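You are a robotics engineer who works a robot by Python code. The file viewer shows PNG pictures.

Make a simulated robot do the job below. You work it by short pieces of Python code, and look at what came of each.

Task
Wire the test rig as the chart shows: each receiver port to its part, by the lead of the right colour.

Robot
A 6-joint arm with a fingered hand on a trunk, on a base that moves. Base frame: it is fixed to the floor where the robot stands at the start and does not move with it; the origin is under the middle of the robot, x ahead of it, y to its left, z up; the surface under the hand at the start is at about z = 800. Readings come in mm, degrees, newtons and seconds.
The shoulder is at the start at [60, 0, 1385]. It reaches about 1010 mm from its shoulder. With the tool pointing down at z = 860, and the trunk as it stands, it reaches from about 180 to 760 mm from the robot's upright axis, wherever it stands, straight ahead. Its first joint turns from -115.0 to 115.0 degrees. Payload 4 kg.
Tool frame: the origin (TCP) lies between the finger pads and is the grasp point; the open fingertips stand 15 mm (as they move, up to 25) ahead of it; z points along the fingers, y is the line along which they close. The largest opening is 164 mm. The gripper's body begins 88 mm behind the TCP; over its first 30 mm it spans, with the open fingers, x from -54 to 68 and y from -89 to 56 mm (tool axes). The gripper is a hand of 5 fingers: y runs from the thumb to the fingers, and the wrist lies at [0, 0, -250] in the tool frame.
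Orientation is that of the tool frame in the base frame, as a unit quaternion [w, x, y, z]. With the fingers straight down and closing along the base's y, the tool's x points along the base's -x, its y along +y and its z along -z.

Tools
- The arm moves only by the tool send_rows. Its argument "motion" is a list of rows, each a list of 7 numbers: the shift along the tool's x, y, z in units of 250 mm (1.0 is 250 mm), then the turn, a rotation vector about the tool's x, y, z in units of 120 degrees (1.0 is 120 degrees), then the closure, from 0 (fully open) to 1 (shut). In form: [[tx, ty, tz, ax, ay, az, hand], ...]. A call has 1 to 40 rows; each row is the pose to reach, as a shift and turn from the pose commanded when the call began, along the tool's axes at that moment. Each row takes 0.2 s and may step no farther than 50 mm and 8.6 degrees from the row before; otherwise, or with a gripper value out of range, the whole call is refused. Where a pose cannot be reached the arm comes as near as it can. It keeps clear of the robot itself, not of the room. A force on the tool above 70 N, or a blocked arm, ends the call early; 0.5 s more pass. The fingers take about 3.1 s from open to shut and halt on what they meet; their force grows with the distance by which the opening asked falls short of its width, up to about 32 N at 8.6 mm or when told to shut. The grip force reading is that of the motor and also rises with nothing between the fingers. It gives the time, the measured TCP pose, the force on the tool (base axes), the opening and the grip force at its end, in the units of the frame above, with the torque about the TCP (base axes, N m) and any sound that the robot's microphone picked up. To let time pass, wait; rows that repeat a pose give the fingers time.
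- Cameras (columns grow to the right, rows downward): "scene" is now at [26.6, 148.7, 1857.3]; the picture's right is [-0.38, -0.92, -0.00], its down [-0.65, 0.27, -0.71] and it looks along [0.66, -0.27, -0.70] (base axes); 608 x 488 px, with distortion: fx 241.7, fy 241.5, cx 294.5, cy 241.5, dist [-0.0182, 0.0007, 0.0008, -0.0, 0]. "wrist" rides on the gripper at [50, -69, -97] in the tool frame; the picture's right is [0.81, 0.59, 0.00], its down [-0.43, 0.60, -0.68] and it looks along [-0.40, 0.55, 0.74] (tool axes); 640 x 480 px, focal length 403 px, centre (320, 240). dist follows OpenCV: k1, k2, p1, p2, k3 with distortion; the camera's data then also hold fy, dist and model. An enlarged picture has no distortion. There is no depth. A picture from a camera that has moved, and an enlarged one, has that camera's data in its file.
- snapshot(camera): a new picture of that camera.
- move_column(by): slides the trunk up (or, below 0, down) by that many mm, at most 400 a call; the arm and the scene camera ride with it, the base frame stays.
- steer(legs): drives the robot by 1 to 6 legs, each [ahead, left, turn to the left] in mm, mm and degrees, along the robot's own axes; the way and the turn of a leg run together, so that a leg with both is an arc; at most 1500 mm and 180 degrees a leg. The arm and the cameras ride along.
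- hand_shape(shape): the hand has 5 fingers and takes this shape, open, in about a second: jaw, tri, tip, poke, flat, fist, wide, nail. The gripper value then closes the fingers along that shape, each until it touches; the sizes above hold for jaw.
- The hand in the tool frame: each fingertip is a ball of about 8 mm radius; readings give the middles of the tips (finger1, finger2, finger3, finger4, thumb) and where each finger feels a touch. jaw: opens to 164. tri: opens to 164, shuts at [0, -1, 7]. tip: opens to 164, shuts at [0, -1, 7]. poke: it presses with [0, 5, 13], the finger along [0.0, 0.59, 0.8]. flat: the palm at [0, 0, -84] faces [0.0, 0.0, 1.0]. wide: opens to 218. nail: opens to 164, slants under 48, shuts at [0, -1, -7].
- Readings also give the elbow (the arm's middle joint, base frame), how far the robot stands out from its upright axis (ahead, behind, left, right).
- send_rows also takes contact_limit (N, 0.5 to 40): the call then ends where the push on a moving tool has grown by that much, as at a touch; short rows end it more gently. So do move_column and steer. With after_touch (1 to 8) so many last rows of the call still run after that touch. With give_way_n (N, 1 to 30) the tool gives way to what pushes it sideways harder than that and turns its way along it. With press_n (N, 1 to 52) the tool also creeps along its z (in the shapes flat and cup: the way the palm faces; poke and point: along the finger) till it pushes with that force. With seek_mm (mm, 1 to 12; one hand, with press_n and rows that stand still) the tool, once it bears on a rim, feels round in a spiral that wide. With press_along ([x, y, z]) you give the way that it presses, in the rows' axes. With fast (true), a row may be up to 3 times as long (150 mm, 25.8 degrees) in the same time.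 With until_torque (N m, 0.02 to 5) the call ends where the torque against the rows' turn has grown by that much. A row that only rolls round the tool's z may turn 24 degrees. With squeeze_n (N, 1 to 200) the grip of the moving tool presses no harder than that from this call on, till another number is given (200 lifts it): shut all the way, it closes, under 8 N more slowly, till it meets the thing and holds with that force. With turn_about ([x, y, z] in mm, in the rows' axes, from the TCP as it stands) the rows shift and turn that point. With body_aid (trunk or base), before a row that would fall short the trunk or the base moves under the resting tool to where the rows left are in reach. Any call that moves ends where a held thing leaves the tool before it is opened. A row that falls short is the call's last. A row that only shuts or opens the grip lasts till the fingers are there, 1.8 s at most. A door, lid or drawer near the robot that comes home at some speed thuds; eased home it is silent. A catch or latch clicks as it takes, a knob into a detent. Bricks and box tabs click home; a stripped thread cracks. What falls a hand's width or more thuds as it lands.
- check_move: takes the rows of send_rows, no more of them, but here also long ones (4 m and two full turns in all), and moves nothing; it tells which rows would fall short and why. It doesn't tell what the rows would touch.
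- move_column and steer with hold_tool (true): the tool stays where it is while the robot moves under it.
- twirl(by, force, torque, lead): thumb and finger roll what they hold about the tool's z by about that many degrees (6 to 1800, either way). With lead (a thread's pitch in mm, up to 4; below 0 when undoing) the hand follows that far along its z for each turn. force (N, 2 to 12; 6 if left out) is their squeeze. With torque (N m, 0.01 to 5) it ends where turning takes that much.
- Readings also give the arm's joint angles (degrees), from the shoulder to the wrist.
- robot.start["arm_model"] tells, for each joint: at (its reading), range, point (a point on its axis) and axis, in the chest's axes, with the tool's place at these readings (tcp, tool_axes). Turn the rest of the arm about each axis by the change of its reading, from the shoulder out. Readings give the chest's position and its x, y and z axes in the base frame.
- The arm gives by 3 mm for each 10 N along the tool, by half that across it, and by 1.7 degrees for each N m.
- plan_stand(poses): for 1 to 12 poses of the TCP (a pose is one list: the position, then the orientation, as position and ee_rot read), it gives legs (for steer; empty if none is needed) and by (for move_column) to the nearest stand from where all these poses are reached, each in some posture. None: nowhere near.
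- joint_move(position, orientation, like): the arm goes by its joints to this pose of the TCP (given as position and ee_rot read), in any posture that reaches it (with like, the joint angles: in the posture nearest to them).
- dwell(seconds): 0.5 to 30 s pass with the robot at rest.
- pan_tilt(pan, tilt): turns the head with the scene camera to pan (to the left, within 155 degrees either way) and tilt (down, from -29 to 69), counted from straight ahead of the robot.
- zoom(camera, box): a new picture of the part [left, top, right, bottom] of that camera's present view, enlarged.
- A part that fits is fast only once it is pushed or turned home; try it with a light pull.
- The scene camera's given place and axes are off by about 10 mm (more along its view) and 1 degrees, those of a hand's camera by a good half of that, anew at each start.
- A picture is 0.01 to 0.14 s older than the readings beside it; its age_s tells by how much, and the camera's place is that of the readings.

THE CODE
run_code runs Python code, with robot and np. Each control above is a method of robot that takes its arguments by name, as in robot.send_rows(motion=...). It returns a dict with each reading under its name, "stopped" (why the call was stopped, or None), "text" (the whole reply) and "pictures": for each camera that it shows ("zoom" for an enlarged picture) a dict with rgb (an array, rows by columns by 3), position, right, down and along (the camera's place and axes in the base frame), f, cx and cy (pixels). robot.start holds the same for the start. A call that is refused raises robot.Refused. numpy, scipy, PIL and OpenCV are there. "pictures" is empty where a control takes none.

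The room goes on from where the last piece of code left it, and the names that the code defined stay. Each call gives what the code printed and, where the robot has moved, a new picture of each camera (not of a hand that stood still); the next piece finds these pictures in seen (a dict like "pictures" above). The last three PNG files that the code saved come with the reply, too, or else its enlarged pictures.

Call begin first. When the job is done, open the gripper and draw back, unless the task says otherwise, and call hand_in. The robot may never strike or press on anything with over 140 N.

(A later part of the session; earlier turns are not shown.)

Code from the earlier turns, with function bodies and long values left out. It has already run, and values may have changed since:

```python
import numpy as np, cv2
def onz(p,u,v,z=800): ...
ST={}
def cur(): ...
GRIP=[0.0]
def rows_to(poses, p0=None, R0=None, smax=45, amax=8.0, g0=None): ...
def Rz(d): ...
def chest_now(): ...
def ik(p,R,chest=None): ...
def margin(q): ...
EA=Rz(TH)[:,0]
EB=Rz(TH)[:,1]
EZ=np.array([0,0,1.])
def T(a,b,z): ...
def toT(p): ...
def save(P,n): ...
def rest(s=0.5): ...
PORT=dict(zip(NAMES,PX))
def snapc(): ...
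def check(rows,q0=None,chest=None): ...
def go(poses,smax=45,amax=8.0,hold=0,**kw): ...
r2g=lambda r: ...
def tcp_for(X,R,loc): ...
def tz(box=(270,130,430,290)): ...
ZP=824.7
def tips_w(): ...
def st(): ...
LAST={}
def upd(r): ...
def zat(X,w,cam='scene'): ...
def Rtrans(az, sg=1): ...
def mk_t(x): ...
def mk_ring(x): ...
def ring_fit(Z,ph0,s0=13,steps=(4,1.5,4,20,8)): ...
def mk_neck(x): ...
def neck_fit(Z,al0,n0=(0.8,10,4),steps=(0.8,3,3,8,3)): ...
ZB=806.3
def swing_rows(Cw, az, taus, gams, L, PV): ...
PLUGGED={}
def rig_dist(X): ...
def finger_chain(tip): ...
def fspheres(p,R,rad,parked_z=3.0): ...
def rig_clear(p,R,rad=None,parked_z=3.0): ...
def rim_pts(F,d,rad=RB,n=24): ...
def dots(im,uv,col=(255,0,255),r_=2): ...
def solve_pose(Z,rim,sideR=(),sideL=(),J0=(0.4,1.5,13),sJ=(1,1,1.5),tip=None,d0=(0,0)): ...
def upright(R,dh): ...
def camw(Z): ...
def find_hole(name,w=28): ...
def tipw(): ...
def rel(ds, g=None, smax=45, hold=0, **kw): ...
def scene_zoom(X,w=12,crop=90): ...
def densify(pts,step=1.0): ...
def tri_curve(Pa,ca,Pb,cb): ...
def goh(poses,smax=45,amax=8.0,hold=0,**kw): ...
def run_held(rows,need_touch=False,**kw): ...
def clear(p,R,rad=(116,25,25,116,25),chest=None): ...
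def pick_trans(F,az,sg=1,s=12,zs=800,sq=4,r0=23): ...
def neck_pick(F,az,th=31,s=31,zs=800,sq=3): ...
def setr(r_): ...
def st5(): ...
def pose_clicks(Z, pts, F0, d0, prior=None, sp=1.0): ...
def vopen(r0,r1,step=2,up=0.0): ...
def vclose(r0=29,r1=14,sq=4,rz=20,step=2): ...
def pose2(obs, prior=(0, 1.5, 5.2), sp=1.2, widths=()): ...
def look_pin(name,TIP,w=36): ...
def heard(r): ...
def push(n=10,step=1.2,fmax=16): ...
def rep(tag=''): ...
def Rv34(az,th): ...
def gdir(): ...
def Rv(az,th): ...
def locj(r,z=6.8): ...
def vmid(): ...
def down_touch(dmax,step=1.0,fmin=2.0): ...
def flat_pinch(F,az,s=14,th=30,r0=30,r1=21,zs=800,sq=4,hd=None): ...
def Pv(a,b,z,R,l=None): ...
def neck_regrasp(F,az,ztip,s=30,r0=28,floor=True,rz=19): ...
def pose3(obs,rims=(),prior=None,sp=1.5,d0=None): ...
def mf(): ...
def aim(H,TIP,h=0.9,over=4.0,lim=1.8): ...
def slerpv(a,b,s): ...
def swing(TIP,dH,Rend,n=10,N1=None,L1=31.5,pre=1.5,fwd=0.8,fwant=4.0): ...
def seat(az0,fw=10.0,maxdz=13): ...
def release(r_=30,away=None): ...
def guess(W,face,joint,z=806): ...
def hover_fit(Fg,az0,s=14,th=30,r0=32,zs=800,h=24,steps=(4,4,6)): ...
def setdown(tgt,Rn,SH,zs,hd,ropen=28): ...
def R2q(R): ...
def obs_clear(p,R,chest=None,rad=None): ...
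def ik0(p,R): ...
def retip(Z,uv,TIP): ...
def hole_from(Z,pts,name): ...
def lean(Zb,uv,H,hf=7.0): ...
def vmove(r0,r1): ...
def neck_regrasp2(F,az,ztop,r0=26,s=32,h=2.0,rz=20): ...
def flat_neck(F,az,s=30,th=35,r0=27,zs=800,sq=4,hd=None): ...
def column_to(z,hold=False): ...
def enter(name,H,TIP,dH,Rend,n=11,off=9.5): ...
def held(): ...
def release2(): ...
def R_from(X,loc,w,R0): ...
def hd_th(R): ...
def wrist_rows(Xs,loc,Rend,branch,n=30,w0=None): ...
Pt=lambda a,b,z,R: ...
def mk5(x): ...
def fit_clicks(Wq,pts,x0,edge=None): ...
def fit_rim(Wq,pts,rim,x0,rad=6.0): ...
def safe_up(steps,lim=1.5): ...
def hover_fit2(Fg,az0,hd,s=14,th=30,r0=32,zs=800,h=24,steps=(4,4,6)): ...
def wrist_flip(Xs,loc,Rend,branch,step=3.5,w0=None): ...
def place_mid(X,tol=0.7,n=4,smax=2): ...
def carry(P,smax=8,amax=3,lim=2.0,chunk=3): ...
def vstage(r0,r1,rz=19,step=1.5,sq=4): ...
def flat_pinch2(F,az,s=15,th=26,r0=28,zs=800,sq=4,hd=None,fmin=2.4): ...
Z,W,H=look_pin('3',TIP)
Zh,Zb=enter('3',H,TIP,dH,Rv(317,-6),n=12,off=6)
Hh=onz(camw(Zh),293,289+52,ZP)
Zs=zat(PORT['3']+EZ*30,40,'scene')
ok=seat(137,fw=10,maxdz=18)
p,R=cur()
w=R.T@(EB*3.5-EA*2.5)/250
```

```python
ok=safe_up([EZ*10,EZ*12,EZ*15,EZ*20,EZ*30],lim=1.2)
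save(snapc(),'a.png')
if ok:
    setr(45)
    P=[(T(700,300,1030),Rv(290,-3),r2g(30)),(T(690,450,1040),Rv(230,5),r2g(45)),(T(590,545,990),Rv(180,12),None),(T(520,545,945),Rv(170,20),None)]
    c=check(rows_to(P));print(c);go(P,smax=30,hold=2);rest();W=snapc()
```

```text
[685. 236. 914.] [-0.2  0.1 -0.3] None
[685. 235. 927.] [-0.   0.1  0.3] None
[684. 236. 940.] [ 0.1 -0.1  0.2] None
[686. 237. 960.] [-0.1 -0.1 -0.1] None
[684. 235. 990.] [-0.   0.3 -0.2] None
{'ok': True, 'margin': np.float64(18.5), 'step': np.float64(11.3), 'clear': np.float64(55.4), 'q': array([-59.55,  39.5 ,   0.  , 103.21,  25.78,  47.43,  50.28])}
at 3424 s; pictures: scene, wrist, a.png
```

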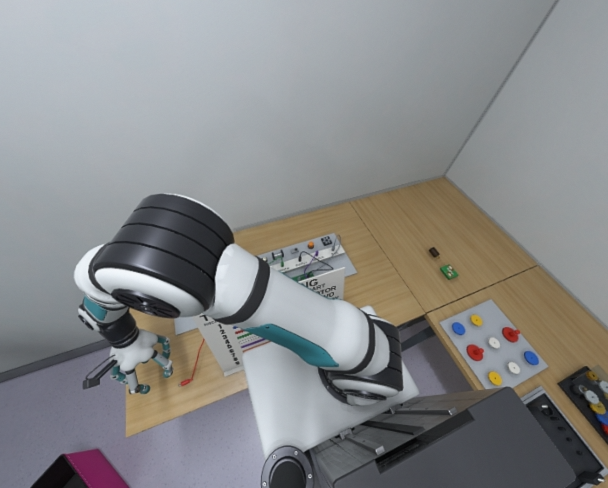

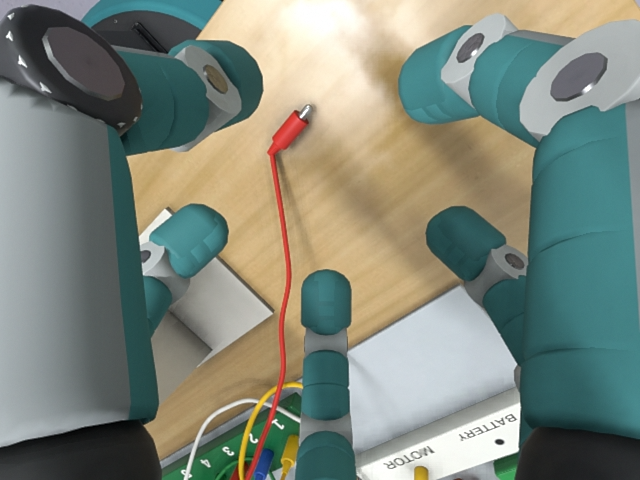

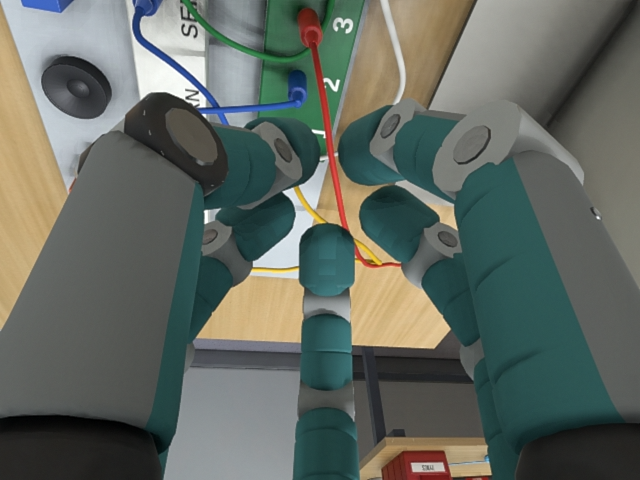

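```python
Fg,az0=guess(W,(301,116),(270,153),806);az0%=360;print(toT(Fg),az0,np.linalg.norm(Fg-Rz(az0)@EA*34-PORT['3']-EZ*34))
c0,C0=chest_now()
X=Fg-Rz(az0)@EA*15;X[2]=808
for dz in (0,120):
    out=[]
    for hd,th in ((az0,24),(az0,15),(az0,8),(az0+18,20),(az0+18,10),(az0-18,15),(az0+40,20)):
        Rp=Rv(hd,th);ch=(c0+EZ*dz,C0);pp=tcp_for(X,Rp,locj(28));qs=ik(pp,Rp,ch)
        out.append((round(hd),th,round(clear(pp,Rp,(28,)*5,ch)),round(margin(qs[0])),round(qs[0][5])))
    print(dz,out)
```

```text
[482.97 516.73 806.  ] 94.41179946348929 319.81580253344686
0 [(94, 24, 10, 21, 17), (94, 15, 39, 26, 7), (94, 8, 62, 31, 10), (112, 20, 12, 25, 15), (112, 10, 55, 30, 11), (76, 15, 45, 19, 3), (134, 20, 13, 29, 21)]
120 [(94, 24, 10, 13, 24), (94, 15, 39, 22, 11), (94, 8, 62, 42, 4), (112, 20, 12, 37, 18), (112, 10, 55, 41, 7), (76, 15, 45, -7, 11), (134, 20, 15, 41, 19)]
at 3424 s; pictures: none, as the robot has not moved
```

```python
Rp=Rv(100,20);print(clear(tcp_for(X,Rp,locj(28)),Rp,(28,)*5),ik(tcp_for(X,Rp,locj(28)),Rp)[0].round(0))
setr(28)
P=[(tcp_for(X+EZ*100+EB*25,Rv(130,20),locj(28)),Rv(130,20),r2g(28)),(tcp_for(X+EZ*80+EB*15,Rp,locj(28)),Rp,None)]
print(check(rows_to(P,smax=20,amax=4)));go(P,smax=20,amax=4,hold=2)
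F,az,sc=hover_fit2(Fg,az0,100,s=15,th=20,r0=28,steps=(5,5,10));print(ST['joint angles'])
```

```text
18.353358894273853 [-66.  46.   0. 123. 119.  13.  28.]
{'ok': True, 'margin': np.float64(21.6), 'step': np.float64(4.2), 'clear': np.float64(47.4), 'q': array([-66.83,  33.79,   0.  , 125.41,  71.39,  11.41,  77.43])}
{'ok': True, 'margin': np.float64(21.2), 'step': np.float64(14.1), 'clear': np.float64(23.2), 'q': array([-65.29,  42.6 ,   0.  , 123.09, 102.3 ,  11.53,  44.44])}
fit [483.95 517.11 806.  ] 94.2 0.52
[-65.1, 42.5, 0.0, 122.9, 100.8, 11.7, 45.7]
at 3430 s; pictures: scene, wrist, a.png
```

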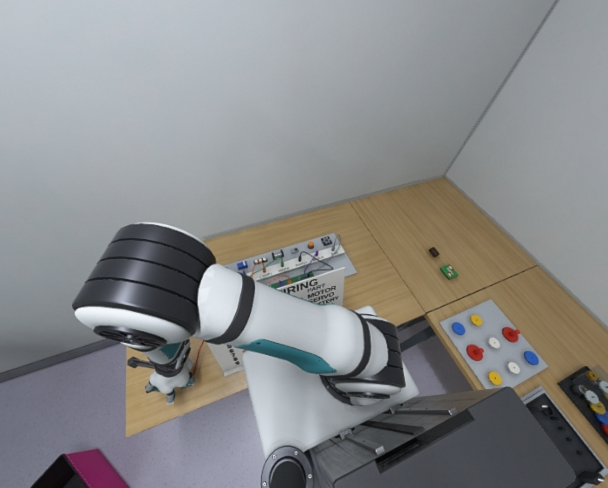

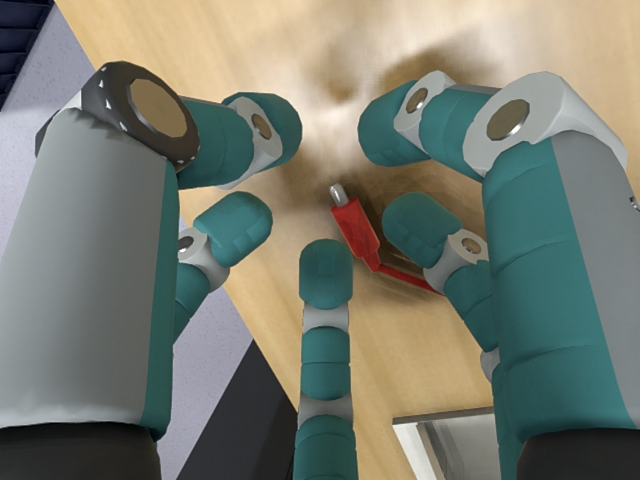

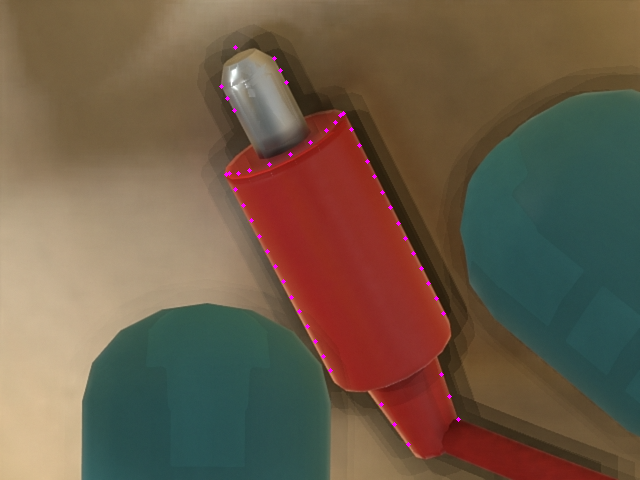

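```python
Rp=flat_pinch(F,az,s=15,th=20,r0=28,hd=99)
rel([EZ*5,EZ*20+EA*8],hold=2);print(held());st5();print(ST['joint angles'])
Zp=tz((230,130,450,295));save(Zp,'a.png')
```

```text
rig [11.99  1.28  1.28 11.99 18.61]
err [0.1 0.9]
down 4.0 [484.21 503.12 808.66]
r [29.1 27.5 28.  28.3 27.5] z [6.4 6.9 7.3 6.2 7.3] touch [None, [12.0, 24.3, 16.1], [-11.9, 24.3, 15.6], None, None] F [0.6, 0.5, 1.4] ff 0.0
None
r [12.8 16.1 15.6 12.4 16.1] z [3.5 5.1 4.5 3.9 5. ] touch [None, [5.8, 10.0, 6.9], [-6.0, 11.0, 8.3], None, None] F [0.2, -0.2, -0.1] ff 3.6
True
r [12.8 16.1 15.6 12.4 16.1] z [3.5 5.1 4.5 3.9 5. ] touch [None, [6.1, 10.2, 6.9], [-5.8, 10.9, 7.2], None, None] F [0.38, -0.75, 0.47] ff 3.3
[-64.6, 42.9, 0.0, 124.6, 112.3, 12.1, 35.0]
at 3443 s; pictures: scene, wrist, a.png
```

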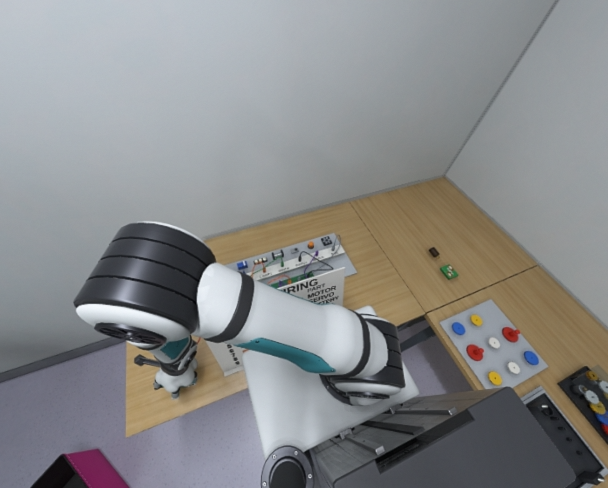

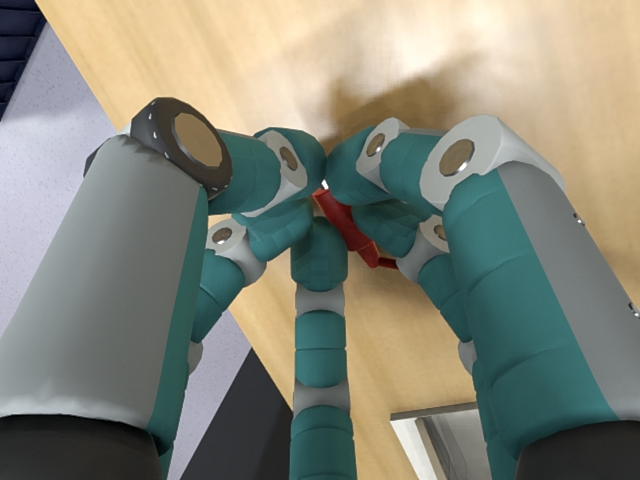

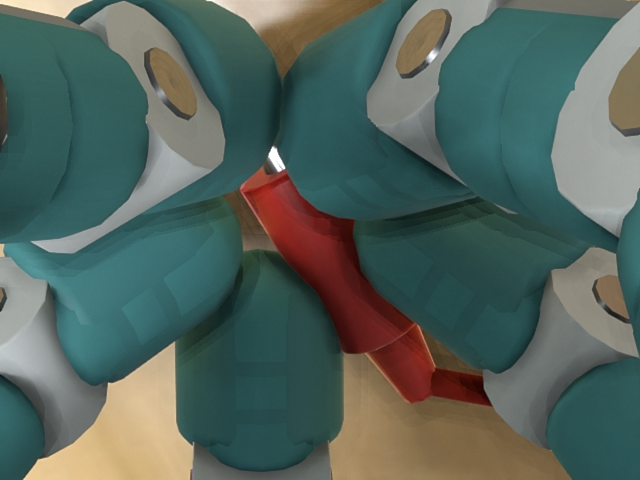

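```python
LJ=locj(16,5.5);setr(15)
P=[Pv(550,525,860,Rv(102,19)),Pv(640,540,890,Rv(95,19))]
print(check(rows_to(P,smax=10,amax=4)));goh(P,smax=10,amax=4,hold=2);rest();print(held(),ST['joint angles'])
Rend=Rv(9,20);Xe=T(736,486,872)
print([q.round(0) for q in ik(tcp_for(Xe,Rend,LJ),Rend)])
rows=wrist_flip([T(700,520,890),Xe],LJ,Rend,1);c=check(rows);print(c);print([hd_th(r[1]) for r in rows][::3])
if c['ok']:
    r=run_held(rows+[rows[-1]]*2);rest();print(ST['joint angles'],hd_th(cur()[1]),held());st5()
Zp=tz((230,130,450,295));save(Zp,'a.png')
```

```text
{'ok': True, 'margin': np.float64(23.3), 'step': np.float64(8.0), 'clear': np.float64(8.3), 'q': array([-51.72,  41.98,   0.  , 107.78,  39.83,  20.5 , 100.35])}
True [-51.9, 42.2, 0.0, 107.5, 39.3, 20.6, 100.8]
[array([-51.,  46.,   0., 104., -43.,  20., -99.]), array([-51.,  46.,   0., 104., 137., -20.,  81.])]
wrist [ 39.  21. 101.] -> [137. -20.  81.] 30 max step 5.4
{'ok': True, 'margin': np.float64(26.7), 'step': np.float64(6.0), 'clear': np.float64(42.8), 'q': array([-50.69,  45.9 ,   0.  , 104.13, 137.32, -19.54,  80.94])}
[(92, 20, 20), (82, 22, 22), (73, 24, 24), (64, 25, 25), (55, 26, 26), (52, 26, 26), (43, 26, 26), (34, 25, 25), (25, 24, 24), (15, 22, 22)]
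[-50.9, 45.7, 0.0, 104.3, 137.4, -19.6, 80.9] (9, 20, 20) True
r [12.8 15.9 15.6 12.4 16.1] z [3.5 5.6 4.5 3.9 5. ] touch [None, [5.7, 9.7, 6.8], [-6.2, 11.3, 7.6], None, None] F [0.18, 0.37, 0.07] ff 4.6
at 3457 s; pictures: scene, wrist, a.png
```

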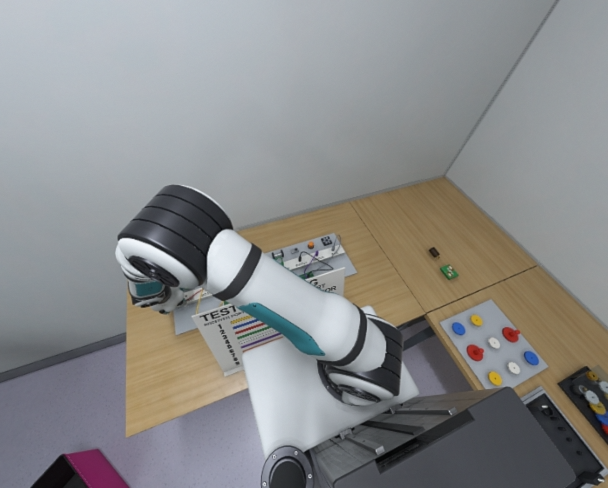

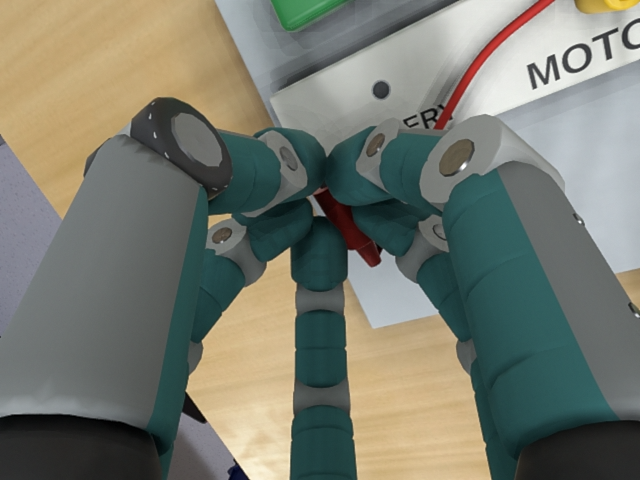

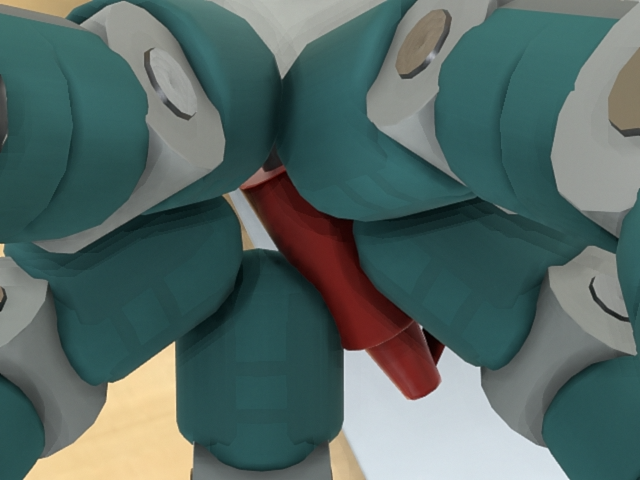

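```python
ANCH=PORT['3']+EZ*34
Rend=Rv(105,18)
rows=wrist_flip([T(690,530,895),T(620,560,895)],LJ,Rend,0);c=check(rows);print(c)
r=run_held(rows+[rows[-1]]*2);rest();print(ST['joint angles'],hd_th(cur()[1]),held())
JL=np.array([0,29,0.5])
p,R=cur();print(np.linalg.norm(p+R@JL-ANCH))
Zp=tz((230,130,450,295));save(Zp,'a.png')
```

```text
wrist [137. -20.  81.] -> [35. 25. 98.] 31 max step 5.4
{'ok': True, 'margin': np.float64(30.1), 'step': np.float64(6.0), 'clear': np.float64(43.9), 'q': array([-54.3 ,  42.79,   0.  , 104.74,  34.94,  24.74,  98.34])}
[-54.5, 42.8, 0.0, 104.5, 34.1, 24.8, 99.7] (105, 18, 18) True
313.84348275965084
at 3467 s; pictures: scene, wrist, a.png
```

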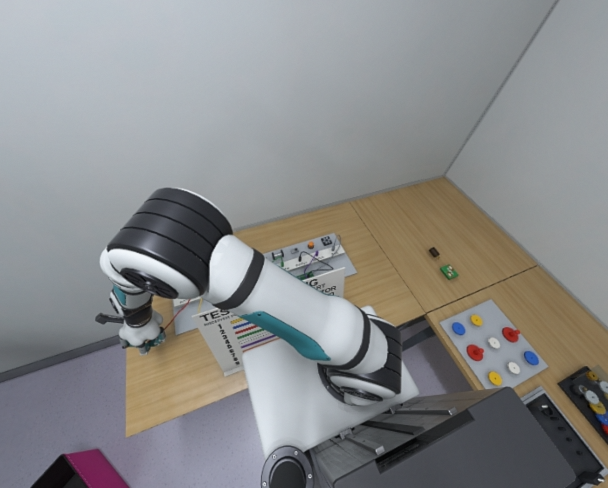

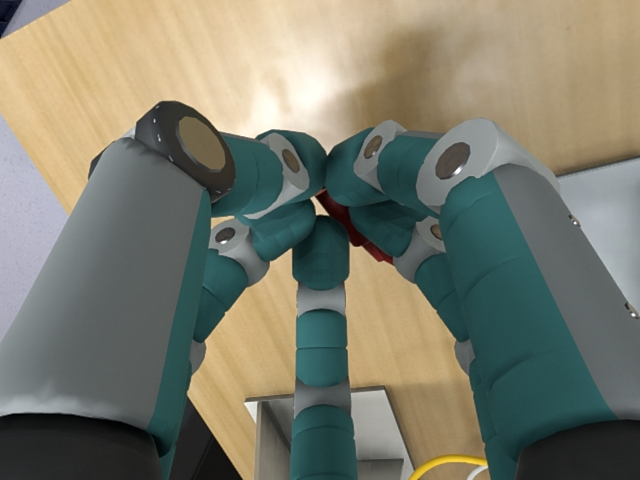

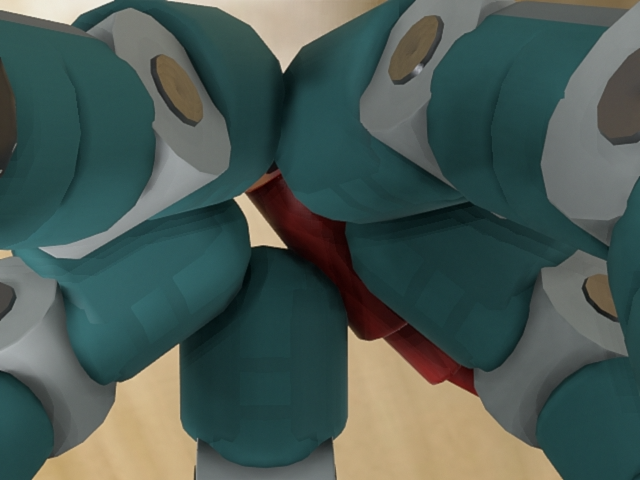

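```python
st5()
Zs=zat(T(680,470,860),45,'scene');save(Zs,'a.png')
```

```text
r [11.9 14.5 15.6 12.4 15.1] z [4.5 4.7 4.5 3.9 5. ] touch [None, [7.5, 10.6, 10.8], [-6.9, 10.9, 12.2], None, None] F [0.04, 0.21, 0.22] ff 3.6
at 3469 s; pictures: a.png
```

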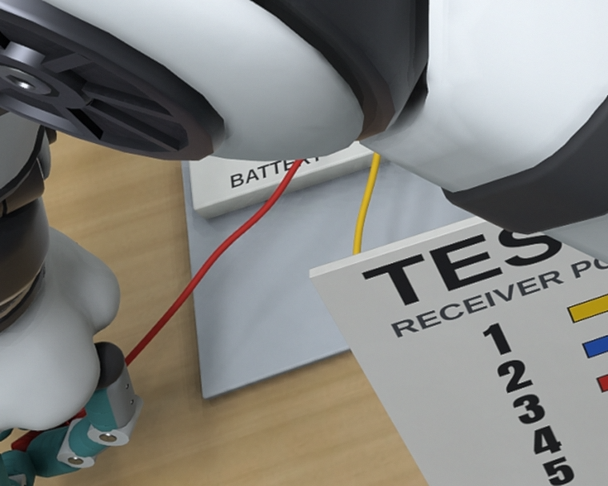

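```python
Fh,dh,res=pose_clicks(Zp,[(-24,(390,312)),(-34,(445,368))],[0,0,12],-gdir()*0.9+[0,0,.2],prior=[0.3,10.7,11.5],sp=0.7)
pit=np.degrees(np.arcsin(dh[2]));print(Fh,dh,res,'pitch',pit,'yaw',np.degrees(np.arctan2(dh[0],-dh[1])))
SH=Fh-24*dh
Rn=Rv(112,15);tgt=T(682,490,ZB+6)
P=[(tcp_for(T(665,515,865),Rn,SH),Rn,None),(tcp_for(tgt+EZ*16,Rn,SH),Rn,None)]
c=check(rows_to(P));print(c,toT(Rn@dh));goh(P,smax=7,amax=3,hold=2);rest();st5()
Zp=tz((230,130,450,295));save(Zp,'a.png')
```

```text
[-2.49 -0.26 15.46] [-0.17 -0.92  0.36] 0.5343189374795092 pitch 20.98757016604899 yaw -10.611966366972567
{'ok': True, 'margin': np.float64(43.5), 'step': np.float64(5.1), 'clear': np.float64(76.6), 'q': array([-45.74,  50.85,   0.  , 101.55,  34.01,  25.19,  83.09])} [-0.53  0.84 -0.11]
r [11.9 14.5 15.6 12.4 15.1] z [4.5 4.7 4.5 3.9 5. ] touch [None, [7.1, 9.3, 11.0], [-6.8, 11.3, 12.0], None, None] F [0.49, 0.08, -0.05] ff 4.3
at 3475 s; pictures: scene, wrist, a.png
```

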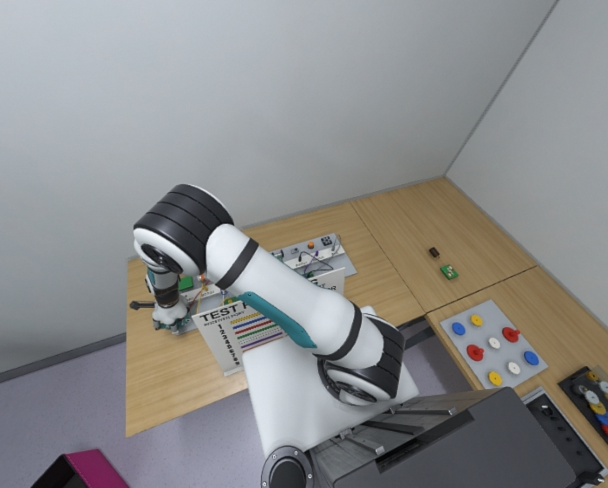

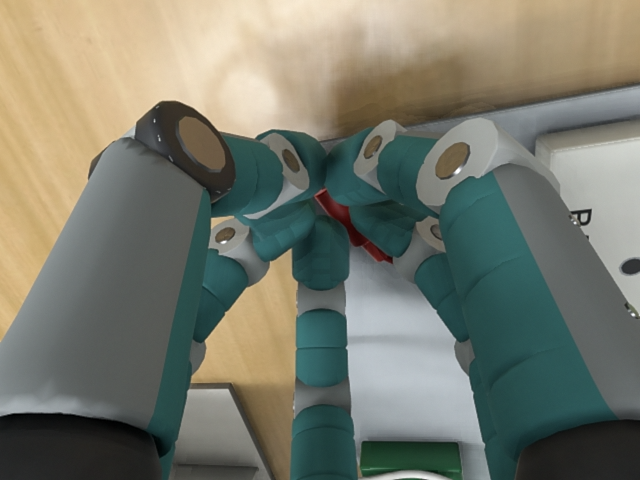

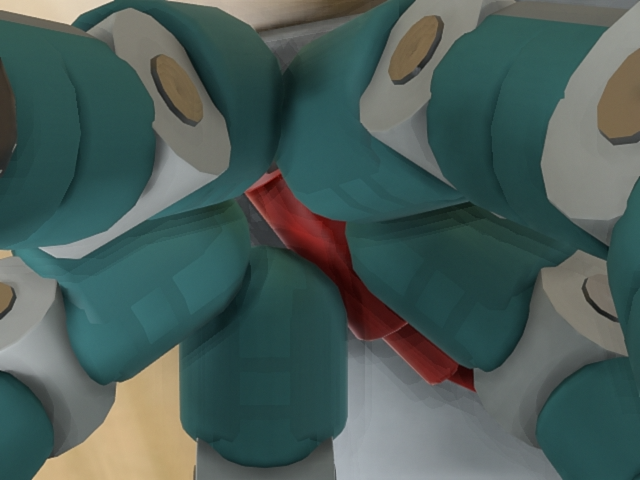

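```python
tgt=T(682,482,ZB+6)
F,az,sc=setdown(tgt,Rn,SH,ZB,120,28)
```

```text
down 2.0 [678.31 489.31 821.03]
r [11.9 14.5 14.4 12.4 15.1] z [4.5 4.7 4.2 3.9 5. ] touch [None, [6.6, 8.9, 11.2], [-6.6, 9.8, 10.7], None, None] F [-0.5, -0.5, 3.1] ff 3.9
None
r [26.7 28.3 28.2 27.2 27.7] z [7.4 6.1 6.3 7.  6.5] touch None F [-0.08, -0.04, -0.6] ff 0.1
fit [671.5  501.58 812.3 ] 115.4 0.46 [678.11 487.91 819.2 ]
at 3483 s; pictures: scene, wrist, a.png
```

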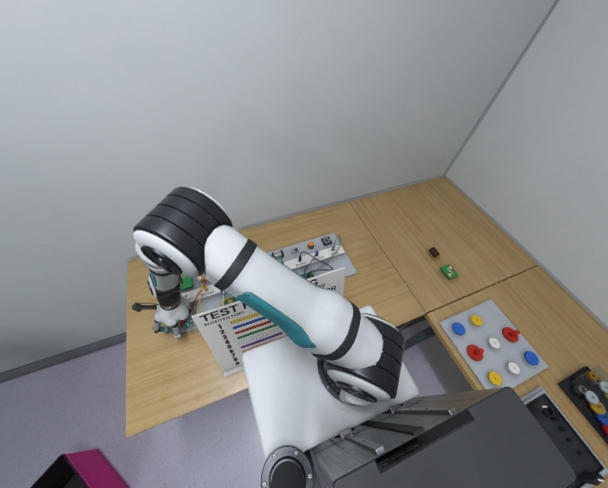

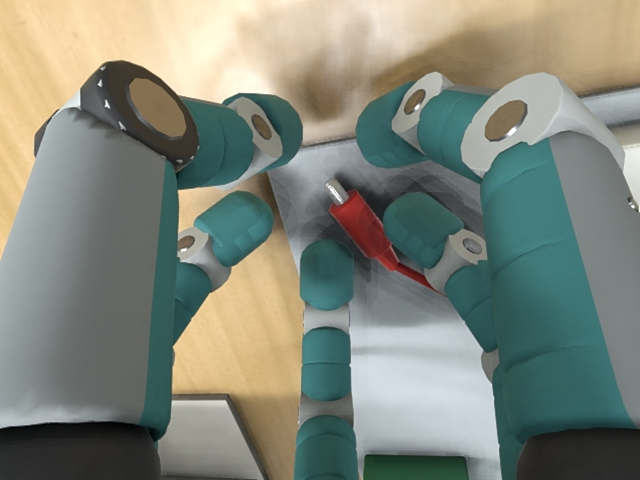

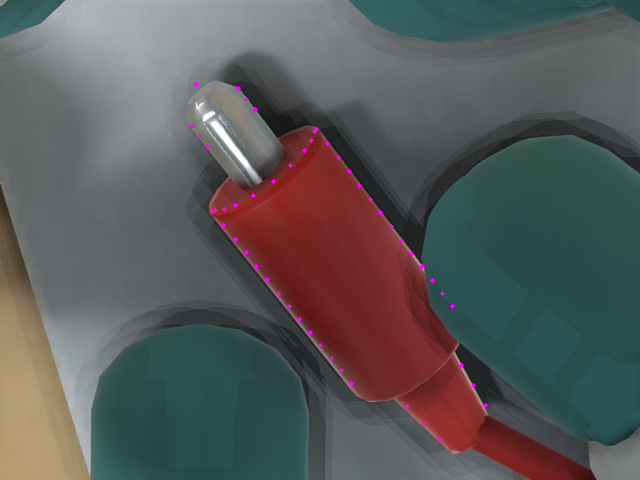

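```python
Fk,azk=F.copy(),az
safe_up([EZ*20,EZ*30],lim=1.5)
P=[(T(700,500,940),Rv(112,5),r2g(50)),(T(745,450,990),Rv(110,0),r2g(70))];setr(70);print(check(rows_to(P)));go(P,smax=20,hold=5);rest();W1=snapc()
save(zat(T(760,380,850),130,'wrist'),'a.png')
```

```text
[669. 506. 852.] [ 0.3 -0.   0.3] None
[671. 509. 881.] [0.3 0.1 0.1] None
{'ok': True, 'margin': np.float64(35.2), 'step': np.float64(13.5), 'clear': np.float64(105.1), 'q': array([-42.45,  35.8 ,   0.  ,  98.25,   0.08,  45.81, 112.41])}
at 3489 s; pictures: scene, wrist, a.png
```

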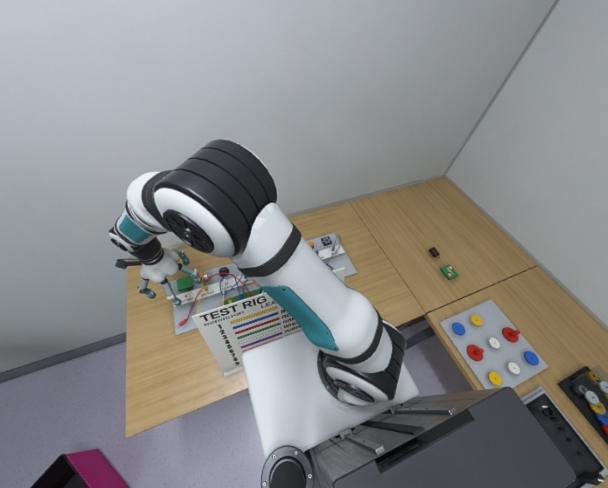

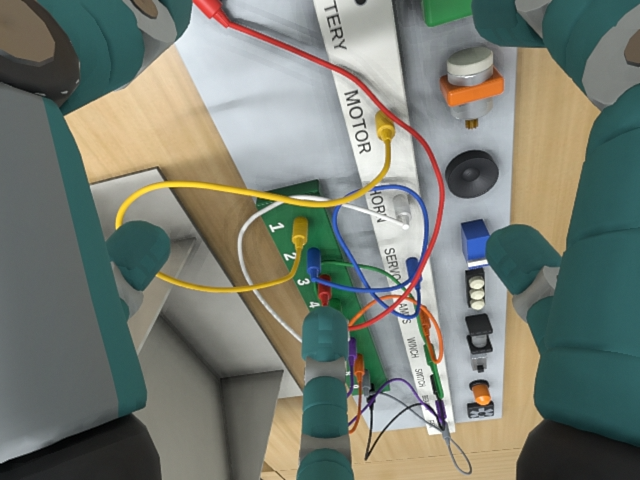

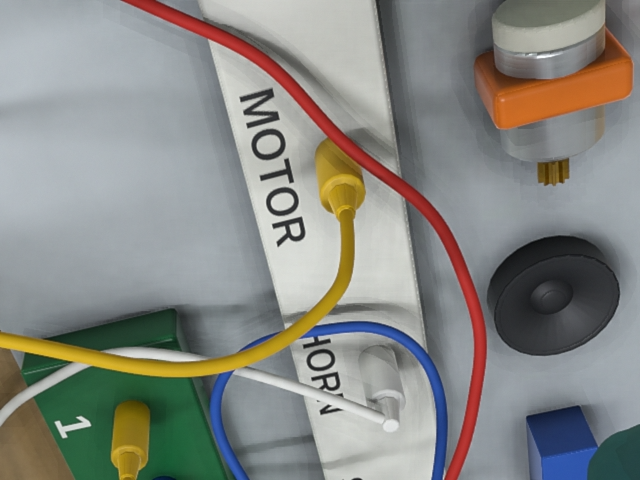

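```python
setr(28)
Rp=Rv(azk,24);X=Fk-Rz(azk)@EA*15;X[2]=ZB+8;print(clear(tcp_for(X,Rp,locj(28)),Rp,(28,)*5))
go([(tcp_for(X+EZ*110,Rp,locj(28)),Rp,r2g(28))],smax=20,hold=6)
F,az,sc=hover_fit2(Fk,azk,azk,s=15,th=24,r0=28,zs=ZB,steps=(4,4,8))
if sc>0.35:
    Rp=flat_pinch2(F,az,s=15.5,th=24,zs=ZB,sq=4.2,fmin=2.2)
    rel([EZ*5,EZ*20],hold=2);print(held());st5()
    Zp=tz((230,130,450,295));save(Zp,'b.png')
```

```text
80.76993098784016
{'ok': True, 'margin': np.float64(42.7), 'step': np.float64(5.9), 'clear': np.float64(92.6), 'q': array([-41.88,  50.73,   0.  , 101.82,  51.  ,  30.19,  61.08])}
fit [671.96 501.4  812.3 ] 115.6 0.48
mid [679.08 487.62 819.3 ] want [678.66 487.42 819.3 ] None
down 5.0 [678.61 487.2  814.73]
r [27.6 27.9 26.6 27.1 27.7] z [6.8 5.5 5.5 6.3 7.3] touch [None, [10.9, 22.9, 14.8], [-10.5, 23.2, 15.8], None, None] F [-0.2, 1.4, 3.4] ff 0.1
None
r [12.9 17.  16.3 12.7 14.2] z [4.1 4.8 5.5 3.5 4.3] touch [None, [6.0, 11.5, 5.9], [-5.6, 11.4, 5.9], None, None] F [0.8, -0.1, -0.6] ff 4.6
True
r [12.9 17.  16.3 12.7 14.2] z [4.1 4.8 5.5 3.5 4.3] touch [None, [6.6, 10.7, 5.6], [-6.4, 11.3, 5.8], None, None] F [-0.08, -0.04, -0.02] ff 4.4
at 3508 s; pictures: scene, wrist, a.png, b.png
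```

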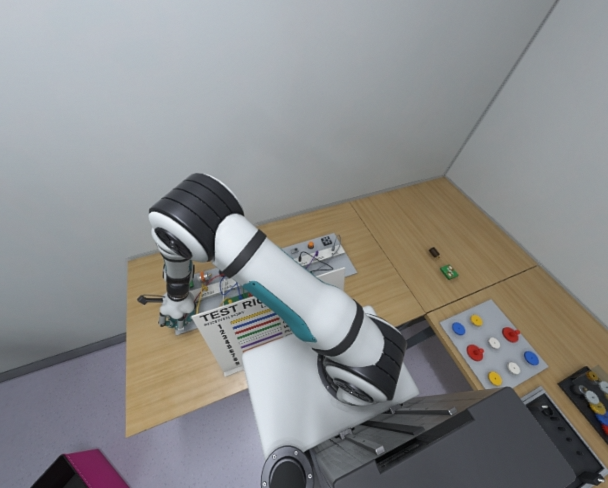

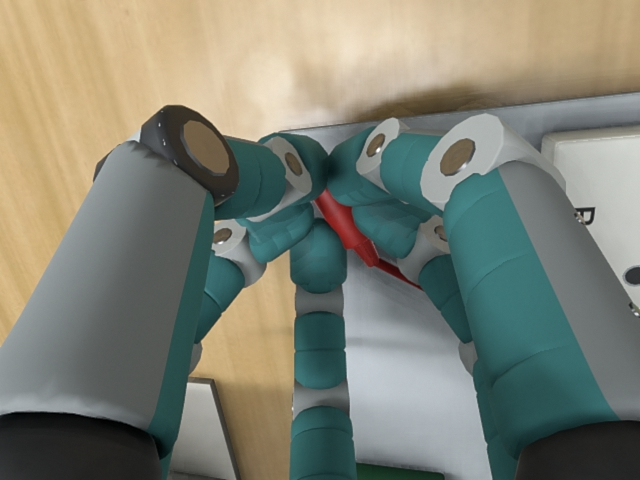

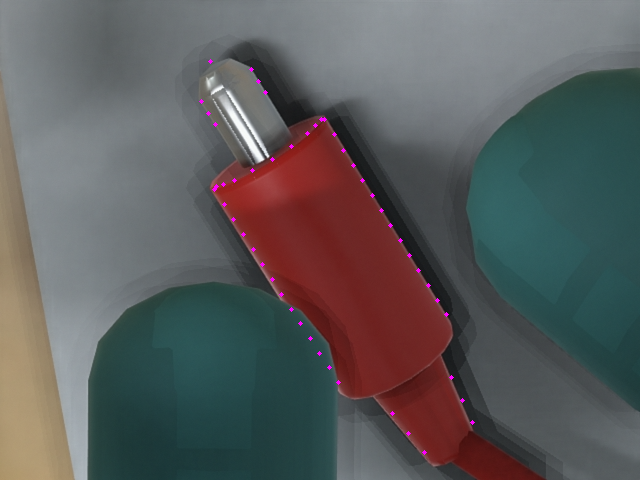

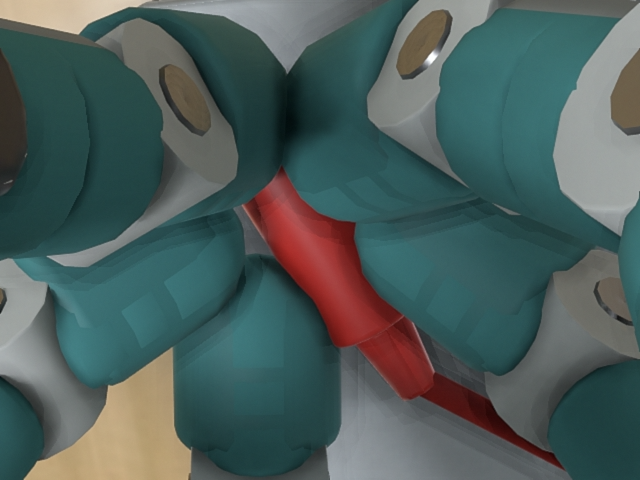

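```python
LJ=locj(16,5.5);setr(15)
ok=carry([Pv(730,475,890,Rv(105,22)),Pv(765,465,970,Rv(85,22)),Pv(750,455,1070,Rv(80,22))],smax=10,lim=1.2)
st5();Zs=zat(T(740,360,930),75,'scene');save(Zs,'a.png')
```

```text
{'ok': True, 'margin': np.float64(38.1), 'step': np.float64(3.3), 'clear': np.float64(93.3), 'q': array([-36.74,  21.41,   0.  , 108.94,  26.02,  35.96, 117.37])}
done [ 752.  465. 1081.] (80, 22, 22) True
r [12.9 15.9 16.3 12.7 14.2] z [4.1 5.4 5.5 3.5 4.3] touch [None, [6.0, 11.6, 6.4], [-6.2, 11.1, 6.3], None, None] F [-0.35, -0.36, 0.18] ff 3.9
at 3521 s; pictures: scene, wrist, a.png
```

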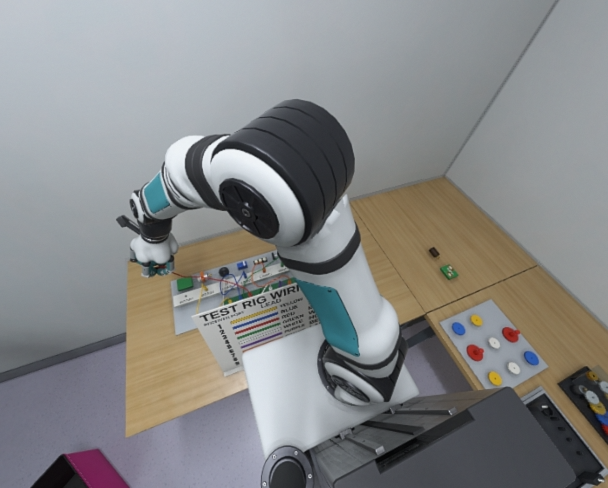

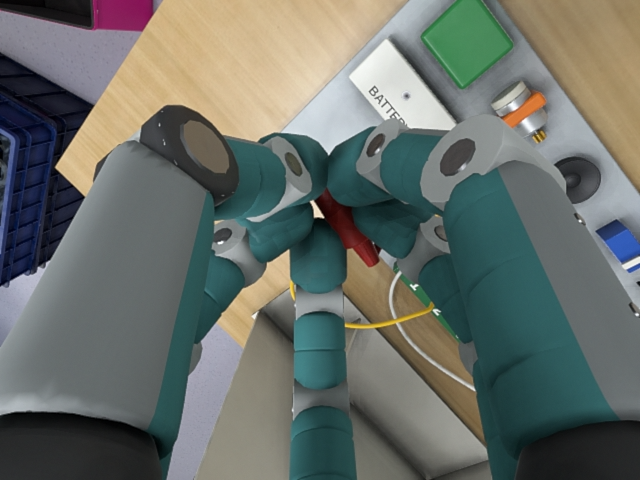

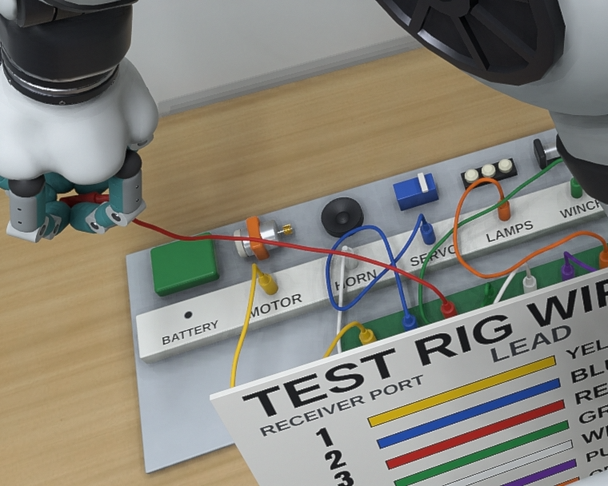

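```python
ok=carry([Pv(660,490,1040,Rv(95,20)),Pv(615,555,940,Rv(102,20)),Pv(605,580,890,Rv(103,22))],smax=10,lim=1.0)
p,R=cur();print(np.linalg.norm(p+R@JL-ANCH));st5()
Zs=zat(T(660,450,880),75,'scene');save(Zs,'a.png');Zp=tz((230,130,450,295));save(Zp,'b.png')
```

```text
{'ok': True, 'margin': np.float64(32.8), 'step': np.float64(2.0), 'clear': np.float64(74.2), 'q': array([-55.85,  43.63,   0.  , 105.34,  46.87,  22.11,  90.37])}
force! [-0.78  0.05 -0.64] [ 703.82  485.85 1064.1 ]
295.1422572745556
r [12.9 15.9 16.3 12.7 14.2] z [4.1 5.4 5.5 3.5 4.3] touch [None, [6.4, 10.9, 5.8], [-6.2, 11.3, 6.8], None, None] F [-0.71, 0.32, -0.64] ff 4.5
at 3526 s; pictures: scene, wrist, a.png, b.png
```

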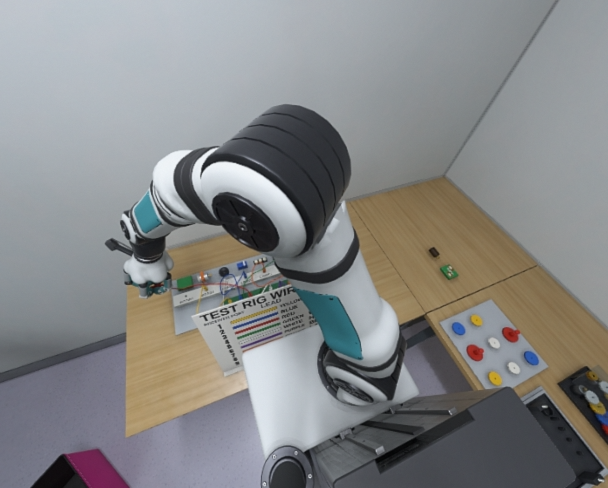

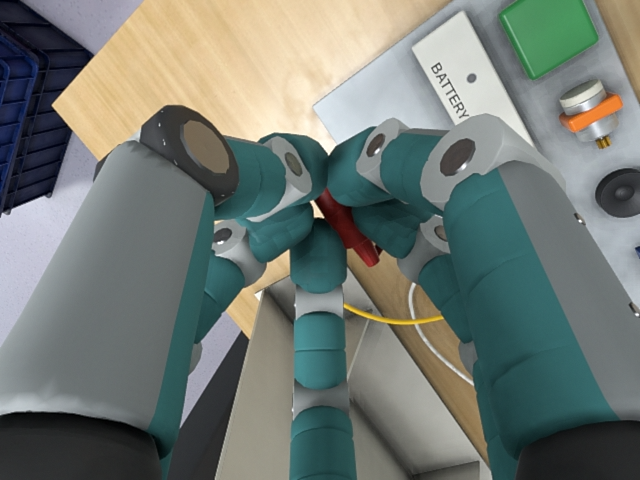

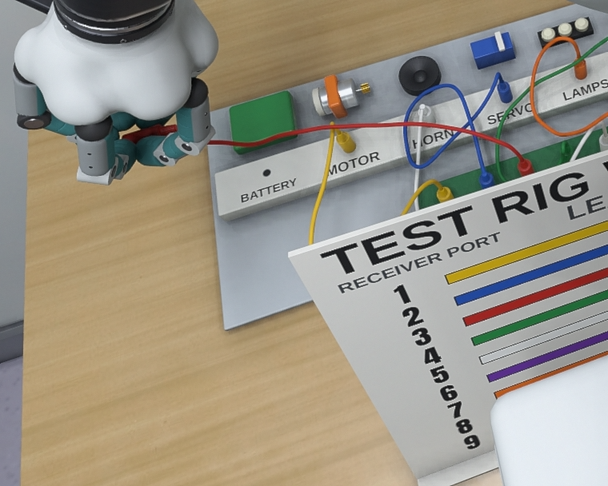

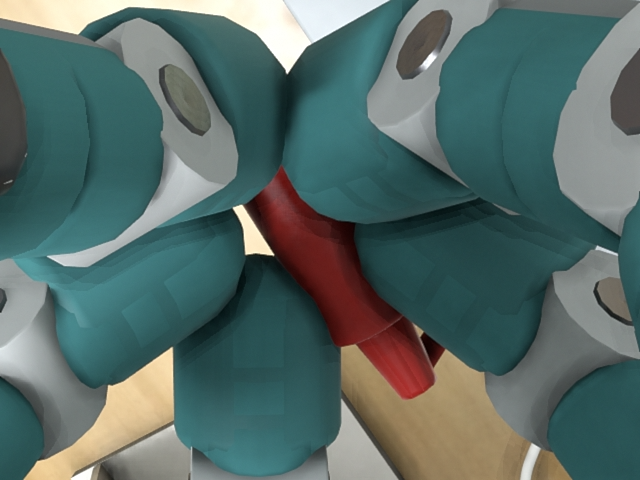

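```python
ok=carry([Pv(660,490,1040,Rv(95,20)),Pv(615,550,940,Rv(102,20)),Pv(605,570,850,Rv(103,22))],smax=10,lim=1.5)
p,R=cur();print(np.linalg.norm(p+R@JL-ANCH));st5()
Zs=zat(T(660,450,880),75,'scene');save(Zs,'a.png');Zp=tz((230,130,450,295));save(Zp,'b.png')
```

```text
{'ok': True, 'margin': np.float64(32.7), 'step': np.float64(2.2), 'clear': np.float64(53.8), 'q': array([-55.19,  48.21,   0.  , 105.15,  55.85,  19.61,  80.15])}
done [602. 580. 860.] (103, 22, 22) True
324.97047573428773
r [12.9 15.9 16.3 12.7 14.2] z [4.1 5.4 5.5 3.5 4.3] touch [None, [5.6, 10.5, 5.7], [-6.0, 10.3, 6.0], None, None] F [-0.19, 0.2, 0.12] ff 4.1
at 3539 s; pictures: scene, wrist, a.png, b.png
```

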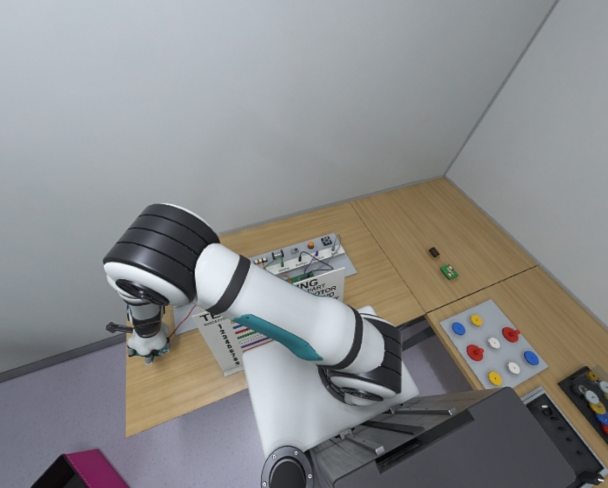

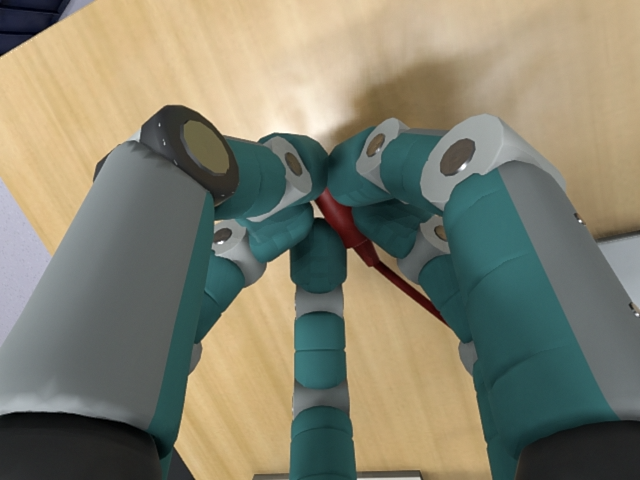

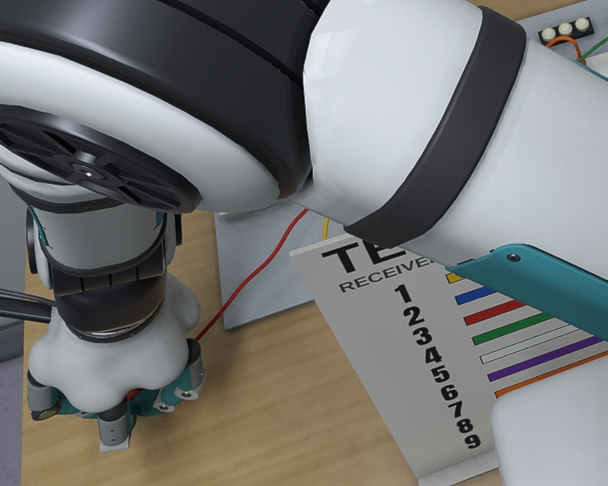

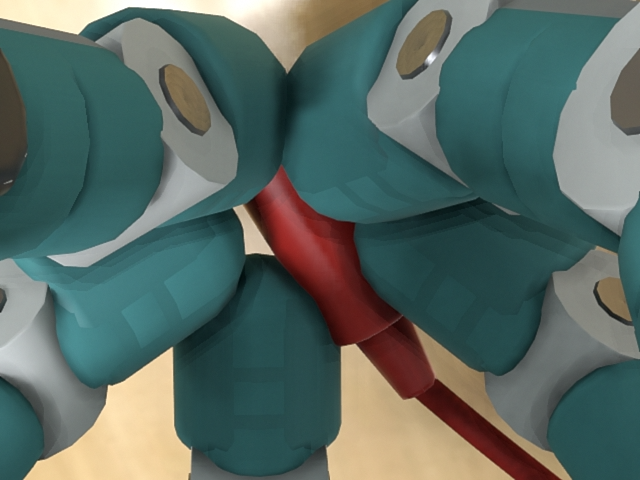

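```python
ok=carry([Pv(560,560,845,Rv(135,22)),Pv(548,562,838,Rv(138,22))],smax=5,amax=4,lim=1.5)
p,R=cur();print(np.linalg.norm(p+R@JL-ANCH));st5()
Zs=zat(T(640,450,860),75,'scene');save(Zs,'a.png');Zp=tz((230,130,450,295));save(Zp,'b.png')
```

```text
{'ok': True, 'margin': np.float64(41.8), 'step': np.float64(2.4), 'clear': np.float64(54.0), 'q': array([-57.4 ,  50.56,   0.  , 103.12,  46.31,  30.79,  58.19])}
done [540. 570. 847.] (138, 22, 22) True
338.7418401605654
r [12.9 15.9 16.3 12.7 14.2] z [4.1 5.4 5.5 3.5 4.3] touch [None, [6.2, 11.2, 5.5], [-5.7, 11.3, 6.4], None, None] F [-0.05, 0.19, -0.29] ff 3.9
at 3547 s; pictures: scene, wrist, a.png, b.png
```

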